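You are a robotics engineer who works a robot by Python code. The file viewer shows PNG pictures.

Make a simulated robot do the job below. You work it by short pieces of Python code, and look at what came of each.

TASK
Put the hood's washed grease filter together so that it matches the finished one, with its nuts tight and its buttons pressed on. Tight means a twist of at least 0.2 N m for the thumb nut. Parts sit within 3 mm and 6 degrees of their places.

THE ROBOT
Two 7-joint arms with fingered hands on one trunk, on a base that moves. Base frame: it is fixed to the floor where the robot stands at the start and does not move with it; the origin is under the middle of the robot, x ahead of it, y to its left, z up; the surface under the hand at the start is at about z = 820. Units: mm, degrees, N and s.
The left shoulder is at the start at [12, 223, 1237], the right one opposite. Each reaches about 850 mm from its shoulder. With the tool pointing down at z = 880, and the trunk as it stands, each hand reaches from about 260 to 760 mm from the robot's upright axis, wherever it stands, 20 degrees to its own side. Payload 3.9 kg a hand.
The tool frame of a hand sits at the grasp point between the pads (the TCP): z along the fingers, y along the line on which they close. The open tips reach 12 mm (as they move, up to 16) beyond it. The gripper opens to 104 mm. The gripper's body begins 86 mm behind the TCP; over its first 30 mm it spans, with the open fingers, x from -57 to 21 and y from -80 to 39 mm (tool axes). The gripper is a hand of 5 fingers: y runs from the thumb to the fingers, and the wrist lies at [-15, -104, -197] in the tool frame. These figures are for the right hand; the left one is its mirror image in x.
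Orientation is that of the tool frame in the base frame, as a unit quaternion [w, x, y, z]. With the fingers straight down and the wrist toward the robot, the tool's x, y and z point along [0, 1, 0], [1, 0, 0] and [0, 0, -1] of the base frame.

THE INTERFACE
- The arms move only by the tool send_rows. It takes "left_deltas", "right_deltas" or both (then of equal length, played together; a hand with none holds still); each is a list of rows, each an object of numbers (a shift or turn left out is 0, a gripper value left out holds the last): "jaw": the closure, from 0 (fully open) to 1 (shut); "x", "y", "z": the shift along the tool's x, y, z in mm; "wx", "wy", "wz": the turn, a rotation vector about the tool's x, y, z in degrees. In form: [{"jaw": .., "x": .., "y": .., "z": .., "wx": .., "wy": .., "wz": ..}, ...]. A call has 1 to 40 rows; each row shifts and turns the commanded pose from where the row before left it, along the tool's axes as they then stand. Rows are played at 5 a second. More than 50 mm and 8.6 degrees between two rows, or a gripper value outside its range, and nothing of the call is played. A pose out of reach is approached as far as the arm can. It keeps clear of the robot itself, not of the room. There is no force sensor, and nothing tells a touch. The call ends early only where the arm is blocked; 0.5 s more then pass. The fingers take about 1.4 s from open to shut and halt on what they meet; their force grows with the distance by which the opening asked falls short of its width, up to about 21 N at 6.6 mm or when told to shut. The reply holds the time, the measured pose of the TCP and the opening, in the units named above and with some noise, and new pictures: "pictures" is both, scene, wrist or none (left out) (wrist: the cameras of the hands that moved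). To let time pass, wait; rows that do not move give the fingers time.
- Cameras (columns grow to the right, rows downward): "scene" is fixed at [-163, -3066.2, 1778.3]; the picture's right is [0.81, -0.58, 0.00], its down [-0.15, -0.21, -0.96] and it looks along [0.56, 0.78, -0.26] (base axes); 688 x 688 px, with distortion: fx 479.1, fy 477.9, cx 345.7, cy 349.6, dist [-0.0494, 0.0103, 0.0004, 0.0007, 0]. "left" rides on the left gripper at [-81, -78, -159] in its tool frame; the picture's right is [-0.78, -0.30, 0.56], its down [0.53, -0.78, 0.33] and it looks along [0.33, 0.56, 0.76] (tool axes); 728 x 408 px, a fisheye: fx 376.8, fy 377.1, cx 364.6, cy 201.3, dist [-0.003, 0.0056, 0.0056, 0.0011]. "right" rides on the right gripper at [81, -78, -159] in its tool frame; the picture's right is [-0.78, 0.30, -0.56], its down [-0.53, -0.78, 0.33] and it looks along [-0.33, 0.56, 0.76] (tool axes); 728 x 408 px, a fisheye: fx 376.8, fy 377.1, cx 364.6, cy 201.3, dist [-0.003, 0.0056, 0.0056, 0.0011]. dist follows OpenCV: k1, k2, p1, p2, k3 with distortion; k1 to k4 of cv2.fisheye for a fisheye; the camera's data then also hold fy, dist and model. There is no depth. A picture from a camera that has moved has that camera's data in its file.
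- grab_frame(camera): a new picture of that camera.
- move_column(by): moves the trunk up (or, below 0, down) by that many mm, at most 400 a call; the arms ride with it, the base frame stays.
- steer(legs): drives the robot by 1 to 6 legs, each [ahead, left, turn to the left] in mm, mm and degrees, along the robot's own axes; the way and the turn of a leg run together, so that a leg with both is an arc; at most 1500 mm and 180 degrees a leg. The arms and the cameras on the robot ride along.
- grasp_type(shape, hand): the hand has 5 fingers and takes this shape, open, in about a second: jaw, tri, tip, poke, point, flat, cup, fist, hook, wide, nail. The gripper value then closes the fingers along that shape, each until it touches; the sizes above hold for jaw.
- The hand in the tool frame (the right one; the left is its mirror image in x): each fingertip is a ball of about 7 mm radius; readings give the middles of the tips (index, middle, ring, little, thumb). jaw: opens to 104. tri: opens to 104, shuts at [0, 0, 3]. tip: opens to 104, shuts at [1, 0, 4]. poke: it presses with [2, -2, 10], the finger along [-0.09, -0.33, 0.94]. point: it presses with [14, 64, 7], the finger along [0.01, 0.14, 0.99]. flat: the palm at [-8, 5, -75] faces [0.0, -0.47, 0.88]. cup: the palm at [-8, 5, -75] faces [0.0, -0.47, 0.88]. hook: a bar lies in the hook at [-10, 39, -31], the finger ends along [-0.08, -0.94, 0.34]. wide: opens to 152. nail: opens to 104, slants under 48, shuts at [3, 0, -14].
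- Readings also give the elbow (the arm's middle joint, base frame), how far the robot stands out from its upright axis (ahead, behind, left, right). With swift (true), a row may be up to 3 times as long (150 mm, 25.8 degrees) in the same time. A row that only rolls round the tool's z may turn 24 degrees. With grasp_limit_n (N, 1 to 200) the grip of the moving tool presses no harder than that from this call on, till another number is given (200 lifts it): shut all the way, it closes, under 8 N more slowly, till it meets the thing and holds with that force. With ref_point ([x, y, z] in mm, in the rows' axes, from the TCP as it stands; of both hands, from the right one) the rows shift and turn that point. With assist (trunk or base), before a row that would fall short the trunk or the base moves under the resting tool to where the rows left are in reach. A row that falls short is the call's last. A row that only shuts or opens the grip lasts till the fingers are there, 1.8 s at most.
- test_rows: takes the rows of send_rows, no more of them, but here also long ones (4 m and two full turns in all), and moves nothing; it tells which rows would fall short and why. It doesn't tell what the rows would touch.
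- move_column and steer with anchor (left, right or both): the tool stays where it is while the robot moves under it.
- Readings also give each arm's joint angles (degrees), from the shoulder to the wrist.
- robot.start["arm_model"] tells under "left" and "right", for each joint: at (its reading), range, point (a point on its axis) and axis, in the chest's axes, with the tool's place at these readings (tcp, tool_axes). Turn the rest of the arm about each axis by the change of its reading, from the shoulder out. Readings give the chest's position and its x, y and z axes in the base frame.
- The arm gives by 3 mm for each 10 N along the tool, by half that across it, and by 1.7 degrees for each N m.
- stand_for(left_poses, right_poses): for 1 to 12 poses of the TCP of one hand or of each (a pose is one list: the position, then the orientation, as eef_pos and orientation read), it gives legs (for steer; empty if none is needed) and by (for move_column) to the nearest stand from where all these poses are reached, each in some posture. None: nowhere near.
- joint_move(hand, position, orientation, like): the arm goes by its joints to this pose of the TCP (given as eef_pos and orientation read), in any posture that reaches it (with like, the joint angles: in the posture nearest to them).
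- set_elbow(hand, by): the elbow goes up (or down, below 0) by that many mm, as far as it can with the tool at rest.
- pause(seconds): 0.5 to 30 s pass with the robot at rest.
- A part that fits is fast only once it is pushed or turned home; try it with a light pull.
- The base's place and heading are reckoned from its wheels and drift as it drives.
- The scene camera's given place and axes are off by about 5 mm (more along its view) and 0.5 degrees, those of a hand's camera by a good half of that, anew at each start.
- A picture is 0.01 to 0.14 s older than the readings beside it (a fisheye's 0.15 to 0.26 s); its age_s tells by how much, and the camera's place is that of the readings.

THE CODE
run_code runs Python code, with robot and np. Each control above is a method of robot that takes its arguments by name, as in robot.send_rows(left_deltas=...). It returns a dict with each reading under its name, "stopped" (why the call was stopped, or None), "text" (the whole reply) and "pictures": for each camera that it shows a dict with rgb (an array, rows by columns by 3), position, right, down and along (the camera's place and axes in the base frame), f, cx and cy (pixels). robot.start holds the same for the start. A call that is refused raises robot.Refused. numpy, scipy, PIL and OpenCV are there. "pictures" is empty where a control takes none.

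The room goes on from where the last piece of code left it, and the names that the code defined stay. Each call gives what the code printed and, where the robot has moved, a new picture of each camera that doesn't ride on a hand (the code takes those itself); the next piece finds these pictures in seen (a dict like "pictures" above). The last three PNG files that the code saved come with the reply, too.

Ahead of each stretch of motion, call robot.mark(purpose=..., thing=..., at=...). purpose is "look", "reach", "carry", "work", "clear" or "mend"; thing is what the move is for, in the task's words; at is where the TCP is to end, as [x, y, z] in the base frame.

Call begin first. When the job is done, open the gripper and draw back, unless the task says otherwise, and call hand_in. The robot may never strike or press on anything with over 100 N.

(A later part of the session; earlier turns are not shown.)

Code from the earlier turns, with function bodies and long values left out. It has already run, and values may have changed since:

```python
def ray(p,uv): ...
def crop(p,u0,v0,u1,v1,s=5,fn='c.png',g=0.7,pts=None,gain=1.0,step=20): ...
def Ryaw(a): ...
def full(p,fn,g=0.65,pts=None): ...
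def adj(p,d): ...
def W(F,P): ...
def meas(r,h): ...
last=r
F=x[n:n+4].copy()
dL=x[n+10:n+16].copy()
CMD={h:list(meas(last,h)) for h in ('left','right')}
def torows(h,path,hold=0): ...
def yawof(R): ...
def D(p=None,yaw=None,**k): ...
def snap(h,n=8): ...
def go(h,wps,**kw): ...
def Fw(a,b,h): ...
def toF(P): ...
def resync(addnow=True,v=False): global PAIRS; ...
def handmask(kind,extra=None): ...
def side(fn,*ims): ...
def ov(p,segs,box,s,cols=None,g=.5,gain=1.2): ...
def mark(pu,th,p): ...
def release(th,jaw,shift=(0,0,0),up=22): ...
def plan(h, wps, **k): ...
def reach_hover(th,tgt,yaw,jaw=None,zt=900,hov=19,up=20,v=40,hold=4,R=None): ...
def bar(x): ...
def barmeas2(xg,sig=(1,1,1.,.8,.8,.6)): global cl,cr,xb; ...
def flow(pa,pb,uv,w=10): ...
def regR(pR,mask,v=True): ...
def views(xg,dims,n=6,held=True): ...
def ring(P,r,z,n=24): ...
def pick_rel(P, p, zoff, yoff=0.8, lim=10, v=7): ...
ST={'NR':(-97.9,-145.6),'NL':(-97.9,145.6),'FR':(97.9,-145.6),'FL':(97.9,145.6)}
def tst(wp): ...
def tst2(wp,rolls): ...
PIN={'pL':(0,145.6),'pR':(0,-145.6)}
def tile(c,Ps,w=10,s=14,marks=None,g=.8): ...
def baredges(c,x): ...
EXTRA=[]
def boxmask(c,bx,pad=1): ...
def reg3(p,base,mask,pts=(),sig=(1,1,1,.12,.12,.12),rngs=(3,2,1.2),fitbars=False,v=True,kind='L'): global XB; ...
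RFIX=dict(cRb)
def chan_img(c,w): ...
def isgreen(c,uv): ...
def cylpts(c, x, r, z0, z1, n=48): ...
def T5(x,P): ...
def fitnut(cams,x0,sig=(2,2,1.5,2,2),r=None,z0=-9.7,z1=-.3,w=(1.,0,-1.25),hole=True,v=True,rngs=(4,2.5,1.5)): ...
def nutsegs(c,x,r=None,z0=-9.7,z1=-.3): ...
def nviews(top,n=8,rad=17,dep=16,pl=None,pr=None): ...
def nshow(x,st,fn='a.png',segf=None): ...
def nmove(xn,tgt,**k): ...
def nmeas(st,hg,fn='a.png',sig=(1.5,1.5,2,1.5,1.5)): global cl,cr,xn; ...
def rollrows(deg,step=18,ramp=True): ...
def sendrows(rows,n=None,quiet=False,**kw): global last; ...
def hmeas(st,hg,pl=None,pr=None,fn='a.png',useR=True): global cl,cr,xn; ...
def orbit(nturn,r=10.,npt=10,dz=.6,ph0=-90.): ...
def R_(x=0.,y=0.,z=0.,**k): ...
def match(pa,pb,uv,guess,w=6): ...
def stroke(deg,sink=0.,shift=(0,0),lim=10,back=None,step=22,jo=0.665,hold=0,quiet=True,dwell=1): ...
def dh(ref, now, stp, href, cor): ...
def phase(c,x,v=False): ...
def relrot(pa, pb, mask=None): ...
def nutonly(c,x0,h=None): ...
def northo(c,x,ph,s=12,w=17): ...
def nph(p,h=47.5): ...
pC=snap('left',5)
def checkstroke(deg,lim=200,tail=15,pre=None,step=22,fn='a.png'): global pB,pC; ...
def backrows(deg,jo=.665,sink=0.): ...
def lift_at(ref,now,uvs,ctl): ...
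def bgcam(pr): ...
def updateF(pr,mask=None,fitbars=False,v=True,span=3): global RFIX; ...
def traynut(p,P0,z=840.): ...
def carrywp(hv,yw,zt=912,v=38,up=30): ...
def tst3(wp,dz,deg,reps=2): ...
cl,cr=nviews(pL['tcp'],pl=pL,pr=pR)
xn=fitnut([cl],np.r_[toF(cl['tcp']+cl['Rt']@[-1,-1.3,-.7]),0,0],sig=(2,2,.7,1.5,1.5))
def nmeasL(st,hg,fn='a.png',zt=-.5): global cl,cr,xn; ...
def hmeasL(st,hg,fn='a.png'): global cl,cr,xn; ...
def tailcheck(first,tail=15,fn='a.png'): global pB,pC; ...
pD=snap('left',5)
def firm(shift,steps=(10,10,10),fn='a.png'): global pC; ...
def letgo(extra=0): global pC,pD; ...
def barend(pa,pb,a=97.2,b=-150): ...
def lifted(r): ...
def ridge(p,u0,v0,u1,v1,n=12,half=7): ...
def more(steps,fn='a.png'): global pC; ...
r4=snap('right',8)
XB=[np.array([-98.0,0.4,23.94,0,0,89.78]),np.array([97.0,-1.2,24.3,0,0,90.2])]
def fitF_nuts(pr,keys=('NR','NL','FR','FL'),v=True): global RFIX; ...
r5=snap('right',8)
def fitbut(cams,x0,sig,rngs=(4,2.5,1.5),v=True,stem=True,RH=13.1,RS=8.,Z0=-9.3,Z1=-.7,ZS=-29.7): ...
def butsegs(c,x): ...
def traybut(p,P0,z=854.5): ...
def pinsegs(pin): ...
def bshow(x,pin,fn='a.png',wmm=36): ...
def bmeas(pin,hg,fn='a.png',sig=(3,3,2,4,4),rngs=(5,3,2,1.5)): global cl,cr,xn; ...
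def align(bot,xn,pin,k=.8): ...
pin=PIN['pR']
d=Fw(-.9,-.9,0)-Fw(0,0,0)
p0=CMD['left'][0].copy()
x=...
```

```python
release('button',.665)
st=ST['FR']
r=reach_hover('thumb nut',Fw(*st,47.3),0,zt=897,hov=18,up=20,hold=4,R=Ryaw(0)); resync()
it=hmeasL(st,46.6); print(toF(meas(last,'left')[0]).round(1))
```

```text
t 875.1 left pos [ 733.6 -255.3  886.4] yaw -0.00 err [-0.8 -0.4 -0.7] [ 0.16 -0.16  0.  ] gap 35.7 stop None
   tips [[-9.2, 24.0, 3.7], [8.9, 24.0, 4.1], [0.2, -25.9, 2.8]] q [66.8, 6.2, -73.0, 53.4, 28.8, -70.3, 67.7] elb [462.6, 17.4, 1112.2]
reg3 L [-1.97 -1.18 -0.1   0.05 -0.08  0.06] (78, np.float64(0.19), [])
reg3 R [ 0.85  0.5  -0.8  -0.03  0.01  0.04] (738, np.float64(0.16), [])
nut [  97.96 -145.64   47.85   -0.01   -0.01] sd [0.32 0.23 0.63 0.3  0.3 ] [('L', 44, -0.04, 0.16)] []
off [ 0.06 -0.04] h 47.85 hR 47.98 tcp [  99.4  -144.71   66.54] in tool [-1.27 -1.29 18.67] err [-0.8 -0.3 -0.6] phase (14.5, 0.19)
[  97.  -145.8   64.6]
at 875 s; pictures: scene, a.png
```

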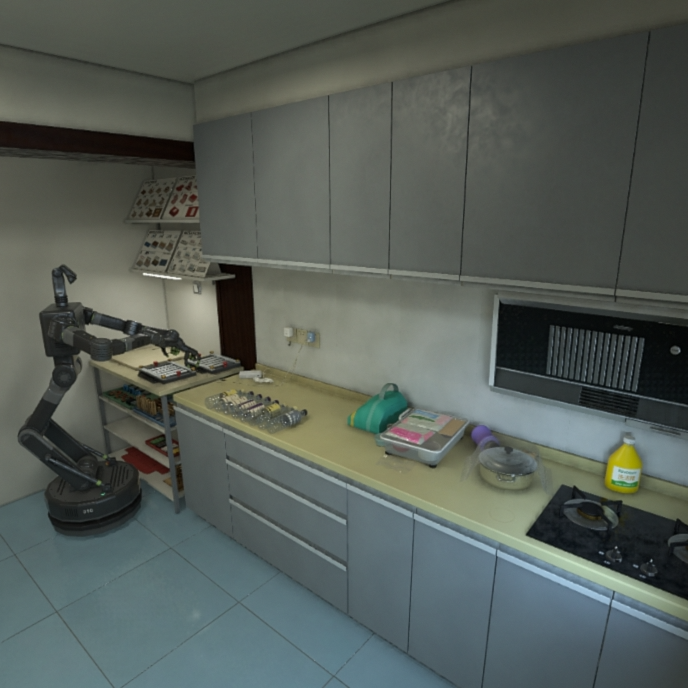

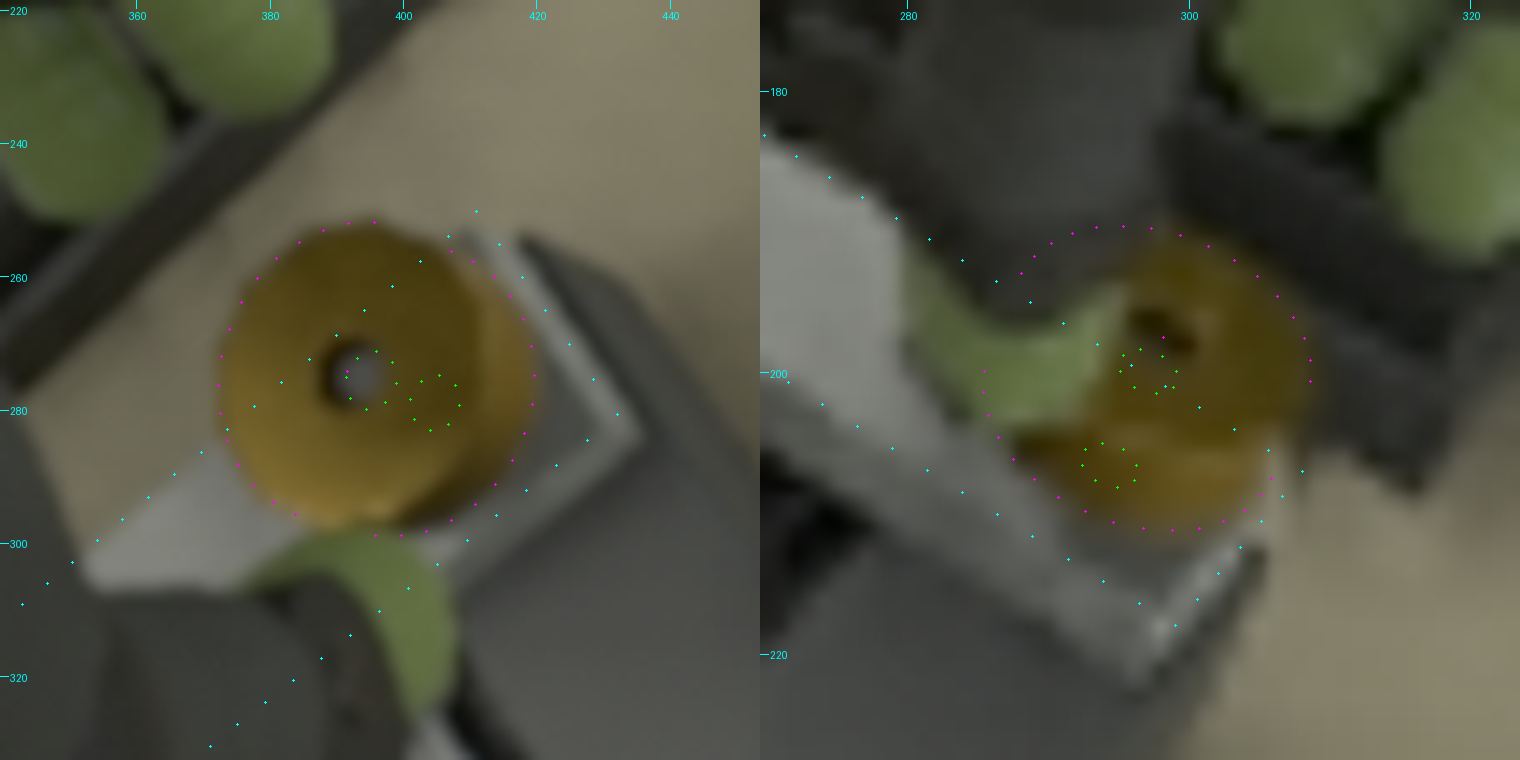

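```python
Rt=CMD['left'][1]; d=Rt@(np.array([-1.1,-1.1,19.])-np.array([0.,-.8,.3])); p0=CMD['left'][0].copy()
go('left',[dict(p=p0+np.r_[d[:2],-2.5],v=5),dict(p=p0+d,v=7)],blend=.4,hold=3)
p=snap('left',5); a=nph(p); print(a[:2],toF(meas(last,'left')[0]).round(1))
mark('work','thumb nut',CMD['left'][0])
sh=np.clip(a[1][:2]-np.array([.2,-.7]),-2,2)
ps=firm(tuple(sh),steps=(14,8,8))
```

```text
t 876.6 left pos [ 733.7 -256.2  868.4] yaw -0.00 err [-0.4 -0.1  0.1] [ 0.16 -0.17  0.02] gap 35.7 stop None
   tips [[-9.2, 24.0, 3.7], [8.9, 24.0, 4.1], [0.2, -25.9, 2.8]] q [65.5, 5.1, -73.3, 50.7, 27.7, -67.9, 67.9] elb [458.6, 9.0, 1104.3]
((15.7, 0.24), array([-0.1, -0.9,  0.5])) [  96.9 -146.7   46.6]
turn 0.0 phase (14.8, 0.15) in tool [ 1.4 -0.6  0.5] tips [[-9.4, 14.4], [8.6, 16.2], [-0.5, -19.1]] gap 19.6 err [-0.3 -1.4 -0.7] yaw err 0.02
turn 14.0 phase (14.1, 0.2) in tool [ 0.4 -0.7  0.5] tips [[-9.4, 14.4], [8.9, 14.8], [-4.3, -18.1]] gap 17.8 err [-0.5  0.8 -1.3] yaw err 0.21
turn 22.0 phase (13.2, 0.16) in tool [-0.4 -0.9  0.5] tips [[-9.4, 14.4], [10.5, 14.2], [-0.7, -18.3]] gap 17.9 err [-1.   0.6 -0.3] yaw err 0.25
turn 30.0 phase (14.4, 0.26) in tool [-1.1 -1.2  0.5] tips [[-7.8, 14.8], [10.8, 13.8], [-0.6, -19.7]] gap 16.6 err [-0.5  1.1 -0.1] yaw err 0.27
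at 882 s; pictures: scene, a.png
```

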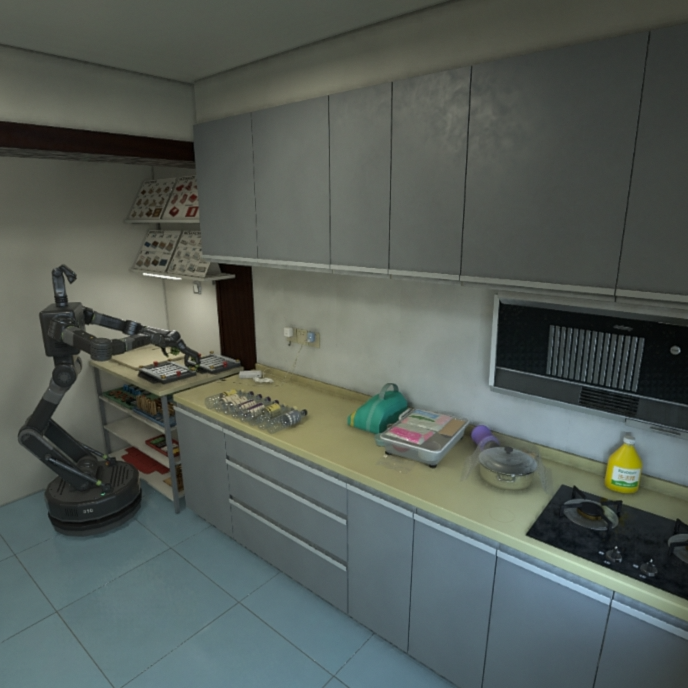

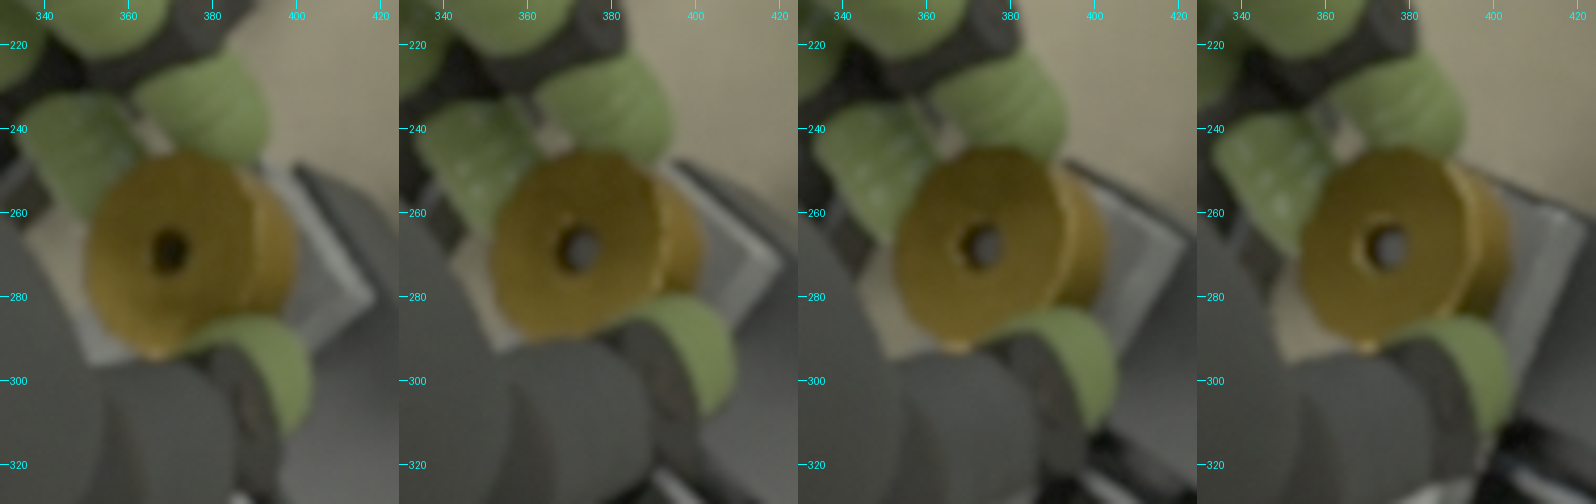

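```python
letgo(extra=6)
side('a.png',crop(pC,300,190,450,340,5,None,.6),crop(pD,300,190,450,340,5,None,.6))
```

```text
phase (15.8, 0.28) in tool [-6.2 -3.9  0.5] tips [[-8.8, 13.1], [7.6, 8.2], [12.0, -5.4]] err [ 5.4  3.8 -0. ] yaw err 0.02
open: phase (14.1, 0.2) in tool [-0.  -1.8  0.5] err [ 0.7 -0.9 -0.1] yaw err -0.24 dq [-0.1 -0.3 -0.1  0.   0.3 -0.3  0.1]
spring-back (array([-0.48,  0.32, -0.43]), array([-2.8 , -1.13, -1.53]), 142, np.float64(1.18))
at 885 s; pictures: scene, a.png
```

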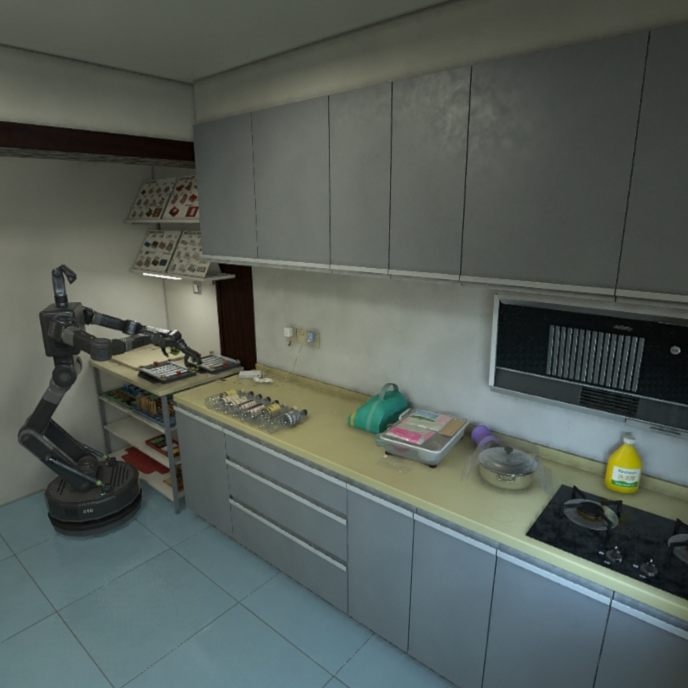

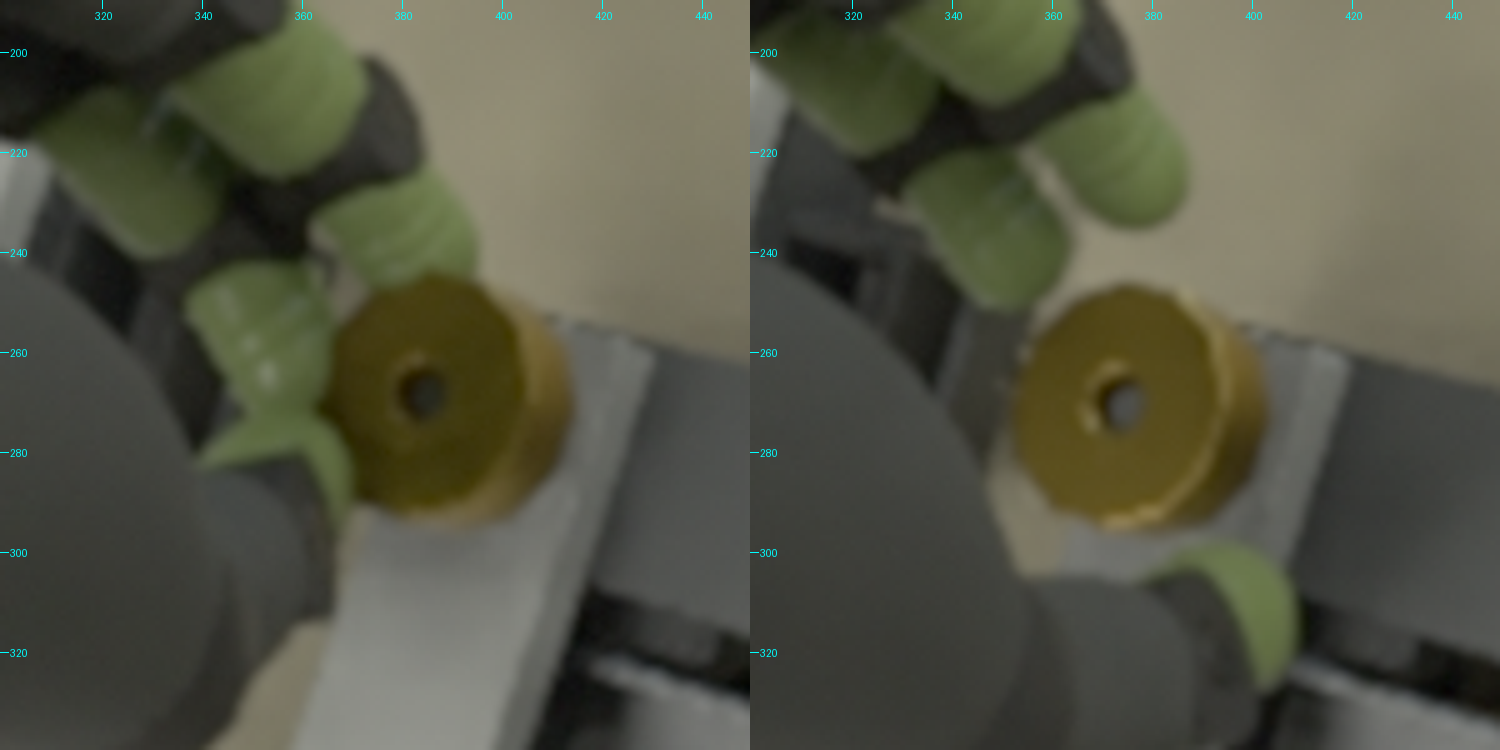

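```python
p0,R0=CMD['left']; y0=yawof(R0); tgt=np.array([520.,40.,1010.])
wp=[dict(p=p0+[0,0,22],v=11),D(p0+[-14,16,62],y0,v=26),D(tgt+[40,-50,-12],-20,v=40,jaw=.15),D(tgt,-18,v=22,jaw=0.)]
rows=torows('left',plan('left',wp)); rows+=[dict()]*2; n=len(rows)
rr=[dict(jaw=float(j)) for j in np.clip(np.linspace(.85,-.3,n),0,1)]
print(n,robot.test_rows(left_deltas=rows,right_deltas=rr)['text'].split('\n')[0][:300])
print(rows[:3],rows[-5:])
```

```text
18 every row is in reach
[{'x': 3.4317809206249626e-05, 'y': -0.0002281456899403031, 'z': -2.580613239097162, 'wx': -6.694363387402708e-19, 'wy': 1.8504290863036093e-18, 'wz': 1.1269256031974169e-14}, {'x': 0.0001325247651047128, 'y': -0.0008810280941409053, 'z': -9.965530198861444, 'wx': 0.0, 'wy': 0.0, 'wz': 0.0}, {'x': 0.5292747590113662, 'y': -2.330310191770597, 'z': -13.013583352630295, 'wx': -0.0005690730940267287, 'wy': -8.560031032556323e-05, 'wz': -3.783874895434392e-09}] [{'x': 11.091613735467746, 'y': -17.809361584022977, 'z': -3.9319952348855622, 'wx': 0.0, 'wy': 0.0, 'wz': -0.6553325391475988}, {'x': 10.545839313970985, 'y': -16.509201897392764, 'z': -3.6713345840177007, 'wx': 0.0, 'wy': 0.0, 'wz': -0.611889280188094}, {'x': 2.7763860689029807, 'y': -4.245715070842872, 'z': -0.9507065297692634, 'wx': 0.0, 'wy': 0.0, 'wz': -0.1584509054430707}, {}, {}]
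at 885 s; pictures: scene
```

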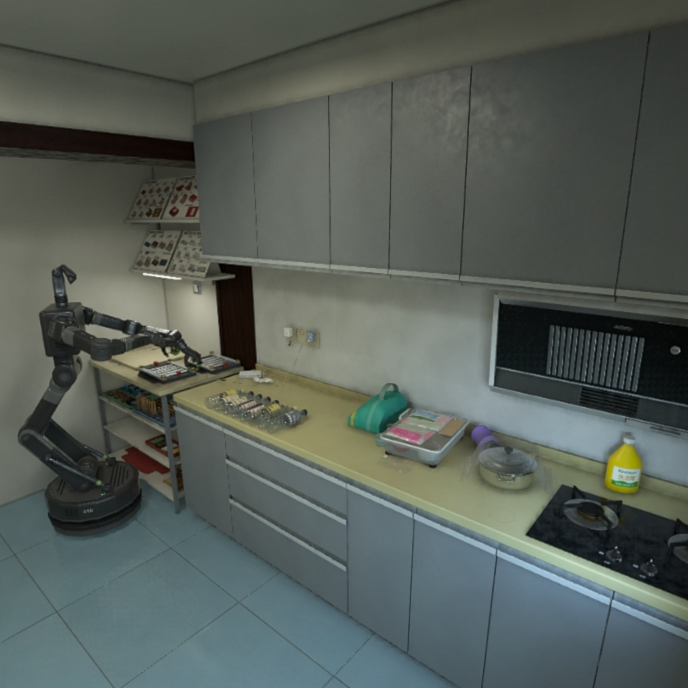

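```python
print([r_.get('jaw') for r_ in rows])
rows[-2]=dict(jaw=0.)
mark('clear','grease filter',tgt)
last=robot.send_rows(left_deltas=rows,right_deltas=rr); print(last['stopped'],last['left_eef_pos'],last['left_finger_gap'],last['right_eef_pos'],last['right_finger_gap'])
CMD['left']=list(meas(last,'left'))
rE=snap('right',10); lE=snap('left',10); full(lE,'a.png'); crop(rE,0,20,440,400,3,'b.png')
```

```text
[None, None, None, None, None, None, 0.15, None, None, None, None, None, 0.0, None, None, None, None, None]
None [520.9, 39.8, 1010.7] 97.9 [568.5, -373.9, 1018.3] 97.1
at 889 s; pictures: scene, a.png, b.png
```

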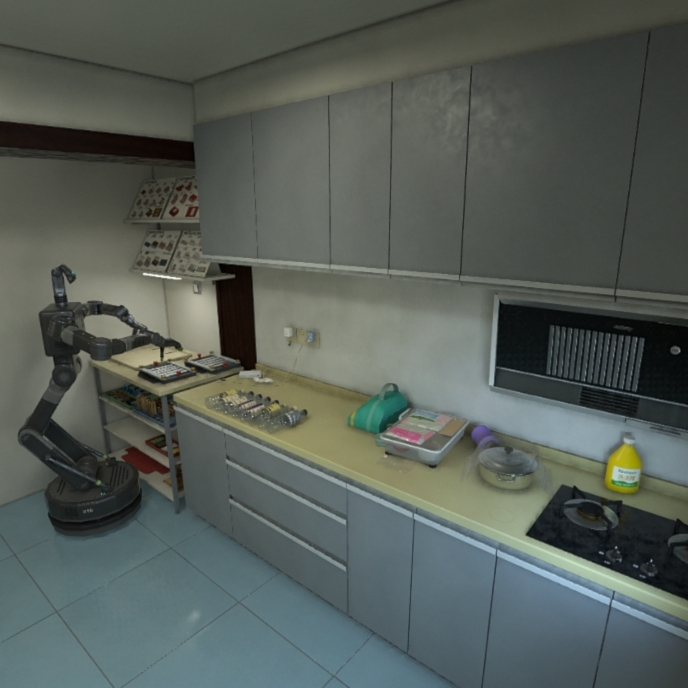

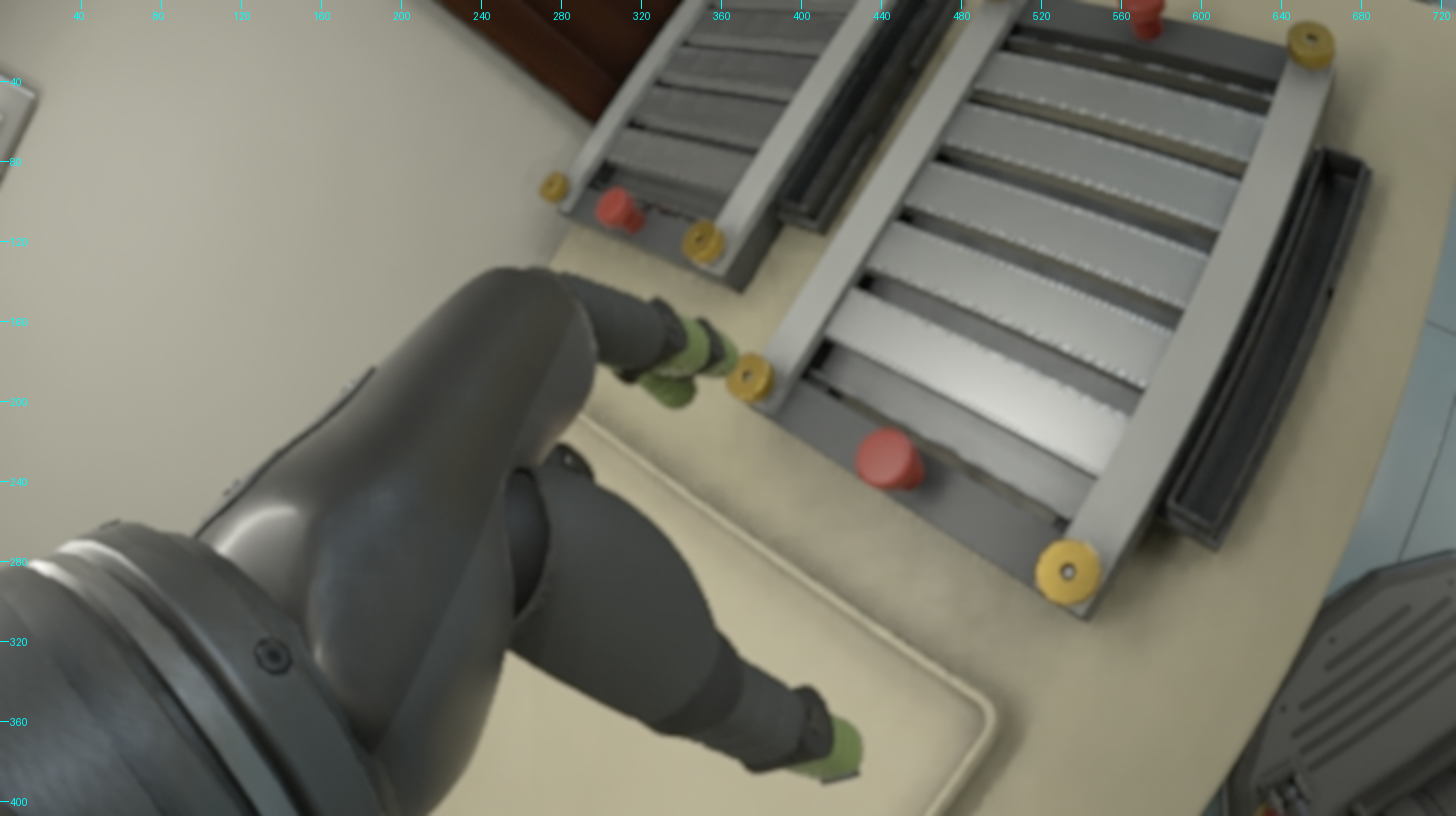

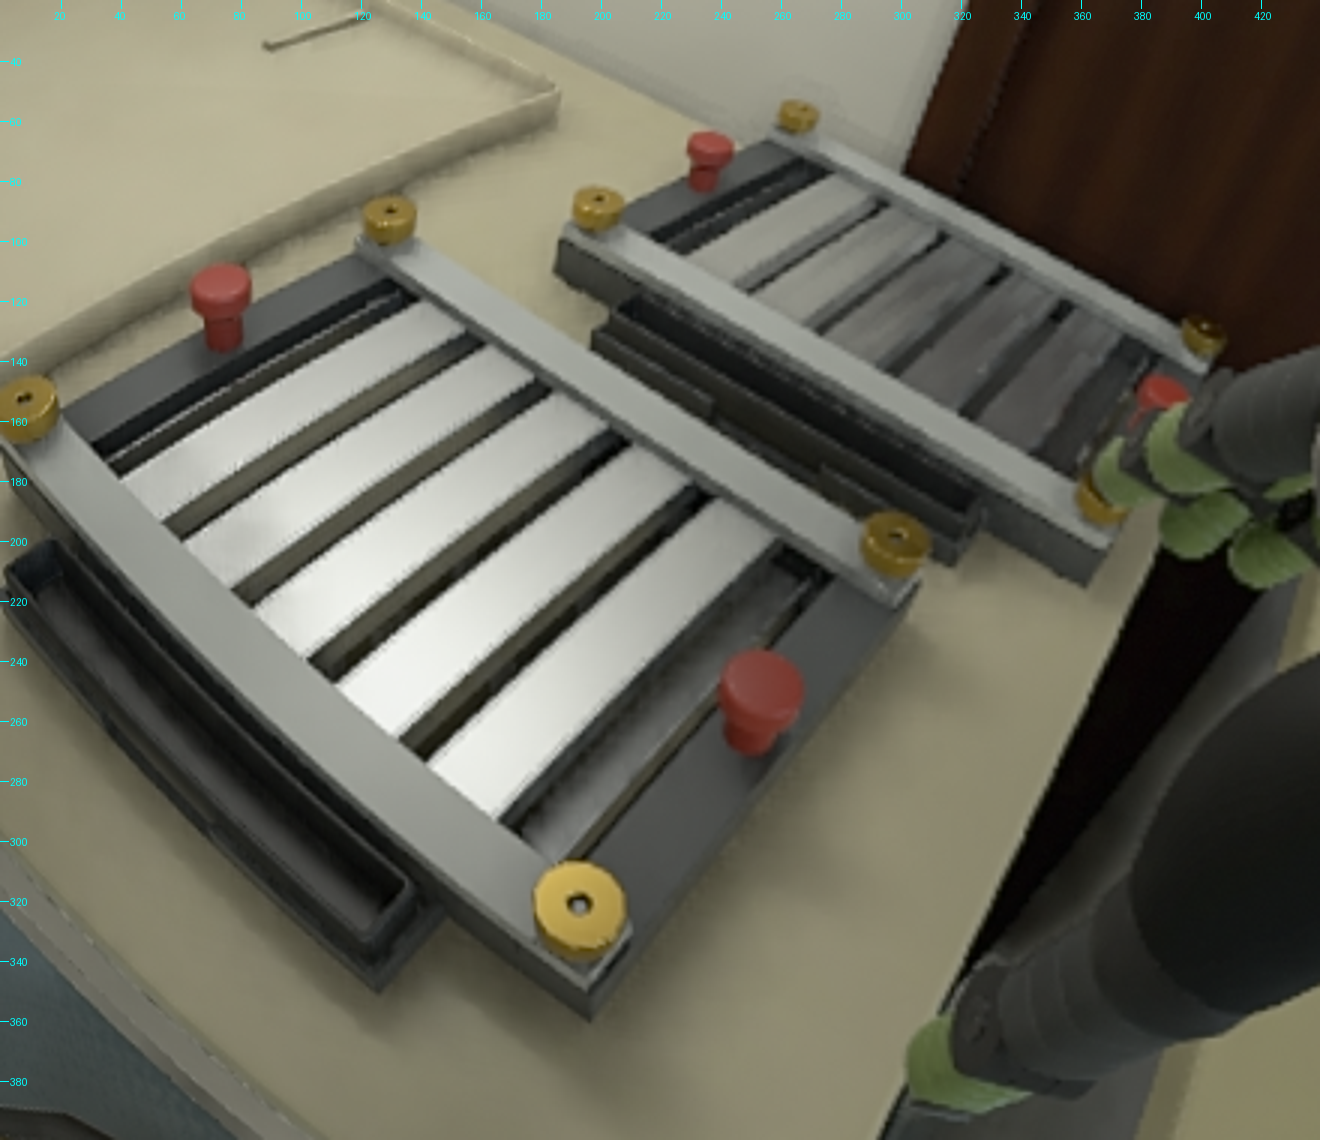

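```python
cr=reg3(rE,RFIX,handmask('R'),sig=(1.5,1.5,1.5,.12,.12,.12),rngs=(3,2,1.2),kind='R',fitbars=False)
cl=reg3(lE,adj(lE,dL),handmask('L'),sig=(1.3,1.3,1.3,.13,.13,.13),rngs=(4,2.5,1.5,1.2))
for k in PIN: x=fitbut([cl,cr] if k=='pL' else [cr],np.r_[PIN[k],52,0,0],sig=(1.5,1.5,2,2,2) if k=='pL' else (.3,.3,2,1,1),rngs=(3,2,1.5))
for k in ST: x=fitnut([cl,cr] if k in('NL','FL') else [cr],np.r_[ST[k],46.8,0,0],sig=(1,1,2,.3,.3) if k in('NL','FL') else (.3,.3,2,.1,.1),rngs=(3,2,1.5),hole=False)
# the finished filter's left button and near-left nut, from the same two pictures
def tri2(u1,u2):
    A=np.zeros((3,3));b=np.zeros(3)
    for c,u in((cl,u1),(cr,u2)):
        d=ray(c,u); d=d/np.linalg.norm(d); M=np.eye(3)-np.outer(d,d); A+=M; b+=M@c['position']
    return toF(np.linalg.solve(A,b))
print('finished button'); fitbut([cl,cr],np.r_[tri2((307,102),(236,68))[:2],52,0,0],sig=(6,6,4,1,1),rngs=(4,3,2,1.5))
print('finished nut'); fitnut([cl,cr],np.r_[tri2((349.5,119),(198.5,86))[:2],47,0,0],sig=(6,6,4,.3,.3),rngs=(4,3,2,1.5),hole=False)
XB0=[x.copy() for x in XB]; _=reg3(rE,cr,handmask('R'),sig=(.4,.4,.4,.04,.04,.04),rngs=(2,1.2),kind='R',fitbars=True)
sg=[s for k in ST for s in nutsegs(cr,np.r_[ST[k],47,0,0])]+[s for k in PIN for s in butsegs(cr,np.r_[PIN[k],52,0,0])]+bar(XB[0])[:1]+bar(XB[1])[:1]
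ov(cr,sg,(0,60,380,400),3.2,g=.7,gain=1).save('a.png')
```

```text
reg3 R [-0.03 -0.42 -0.47 -0.04 -0.01  0.01] (769, np.float64(0.15), [])
reg3 L [ 0.11  0.28 -0.18  0.21  0.04  0.01] (678, np.float64(0.32), [])
button [ -0.14 145.62  52.19  -1.02   1.65] sd [0.28 0.22 0.26 0.77 0.78] [('L', 37, -0.16, 0.23), ('L', 15, -0.03, 0.05), ('R', 35, -0.06, 0.14), ('R', 31, -0.26, 0.26)]
button [  -0.12 -145.6    52.47   -0.65    0.86] sd [0.28 0.2  0.5  0.68 0.79] [('R', 36, -0.35, 0.35), ('R', 21, -0.32, 0.32)]
nut [ -97.99 -145.56   47.34    0.     -0.  ] sd [0.25 0.18 0.64 0.1  0.1 ] [('R', 47, -0.14, 0.2)] []
nut [-97.63 145.85  46.29  -0.    -0.05] sd [0.16 0.14 0.26 0.29 0.3 ] [('L', 48, 0.18, 0.2), ('R', 42, 0.05, 0.28)] []
nut [  97.89 -145.49   47.76    0.     -0.  ] sd [0.29 0.18 0.35 0.1  0.1 ] [('R', 48, -0.01, 0.12)] []
nut [ 98.15 146.13  46.57   0.02   0.02] sd [0.37 0.26 0.34 0.3  0.3 ] [('L', 41, 0.64, 0.64), ('R', 48, 0.03, 0.12)] []
finished button
button [285.47  90.75  52.76  -0.16  -0.33] sd [0.53 0.26 0.33 0.71 0.88] [('L', 35, -0.04, 0.1), ('L', 29, 0.08, 0.23), ('R', 34, 0.27, 0.27), ('R', 31, -0.09, 0.24)]
finished nut
nut [188.39  88.25  47.69   0.     0.02] sd [0.47 0.23 0.37 0.3  0.29] [('L', 48, 0.11, 0.14), ('R', 48, 0.08, 0.19)] []
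reg3 R [-0.04  0.01 -0.01 -0.   -0.01 -0.   -0.05  0.   -0.17  0.02 -0.04 -0.   -0.1   0.  ] (772, np.float64(0.14), [])
[array([-98.05,   0.4 ,  23.77,   0.  ,   0.  ,  89.8 ]), array([96.96, -1.2 , 24.2 ,  0.  ,  0.  , 90.2 ])]
at 889 s; pictures: a.png
```

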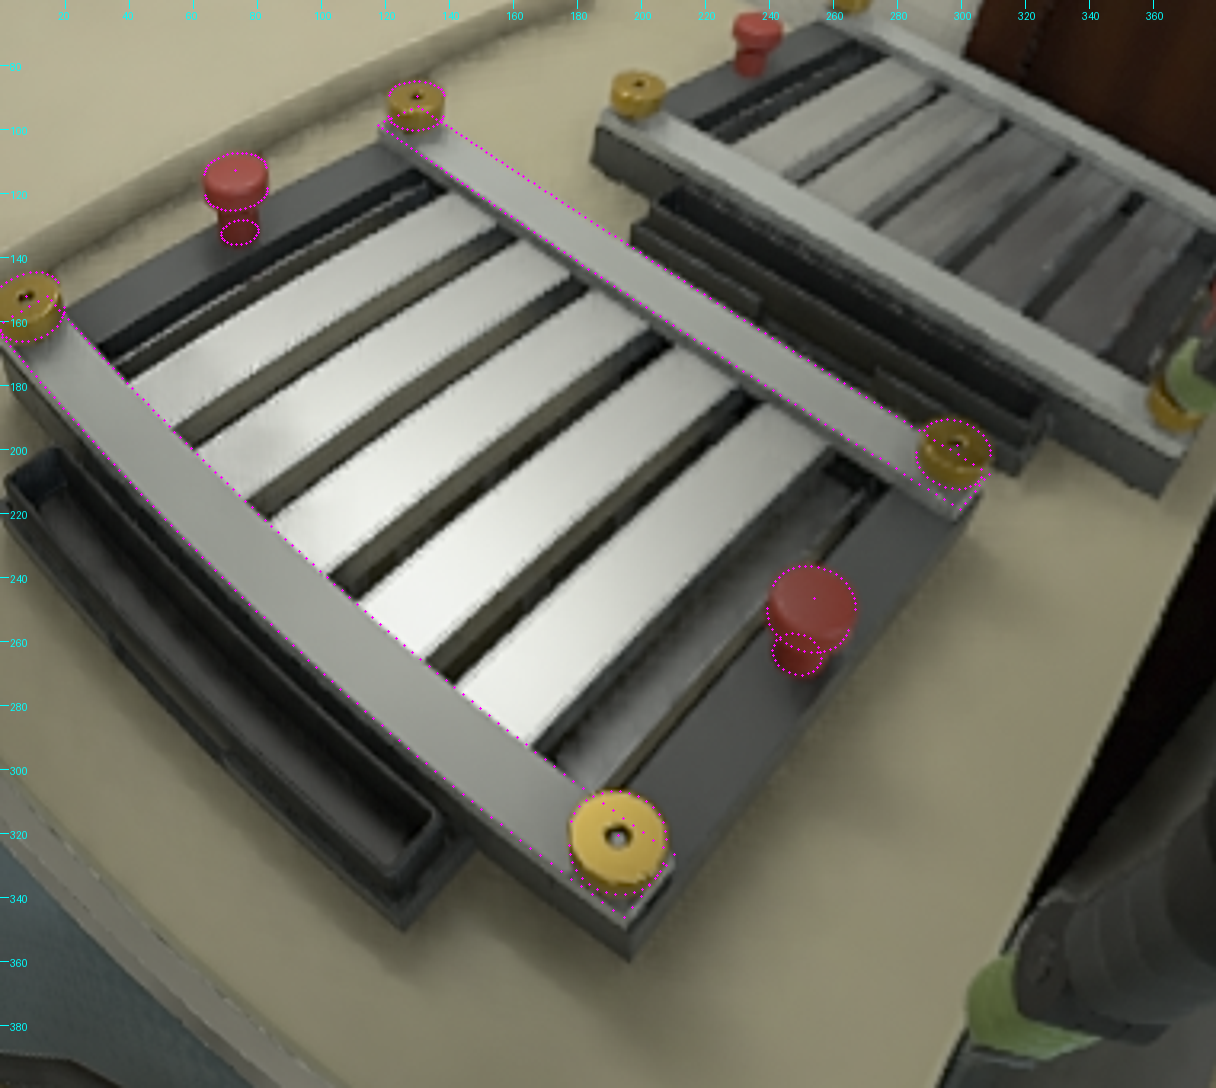

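Request:
hand_in()

```text
Handed in.
```

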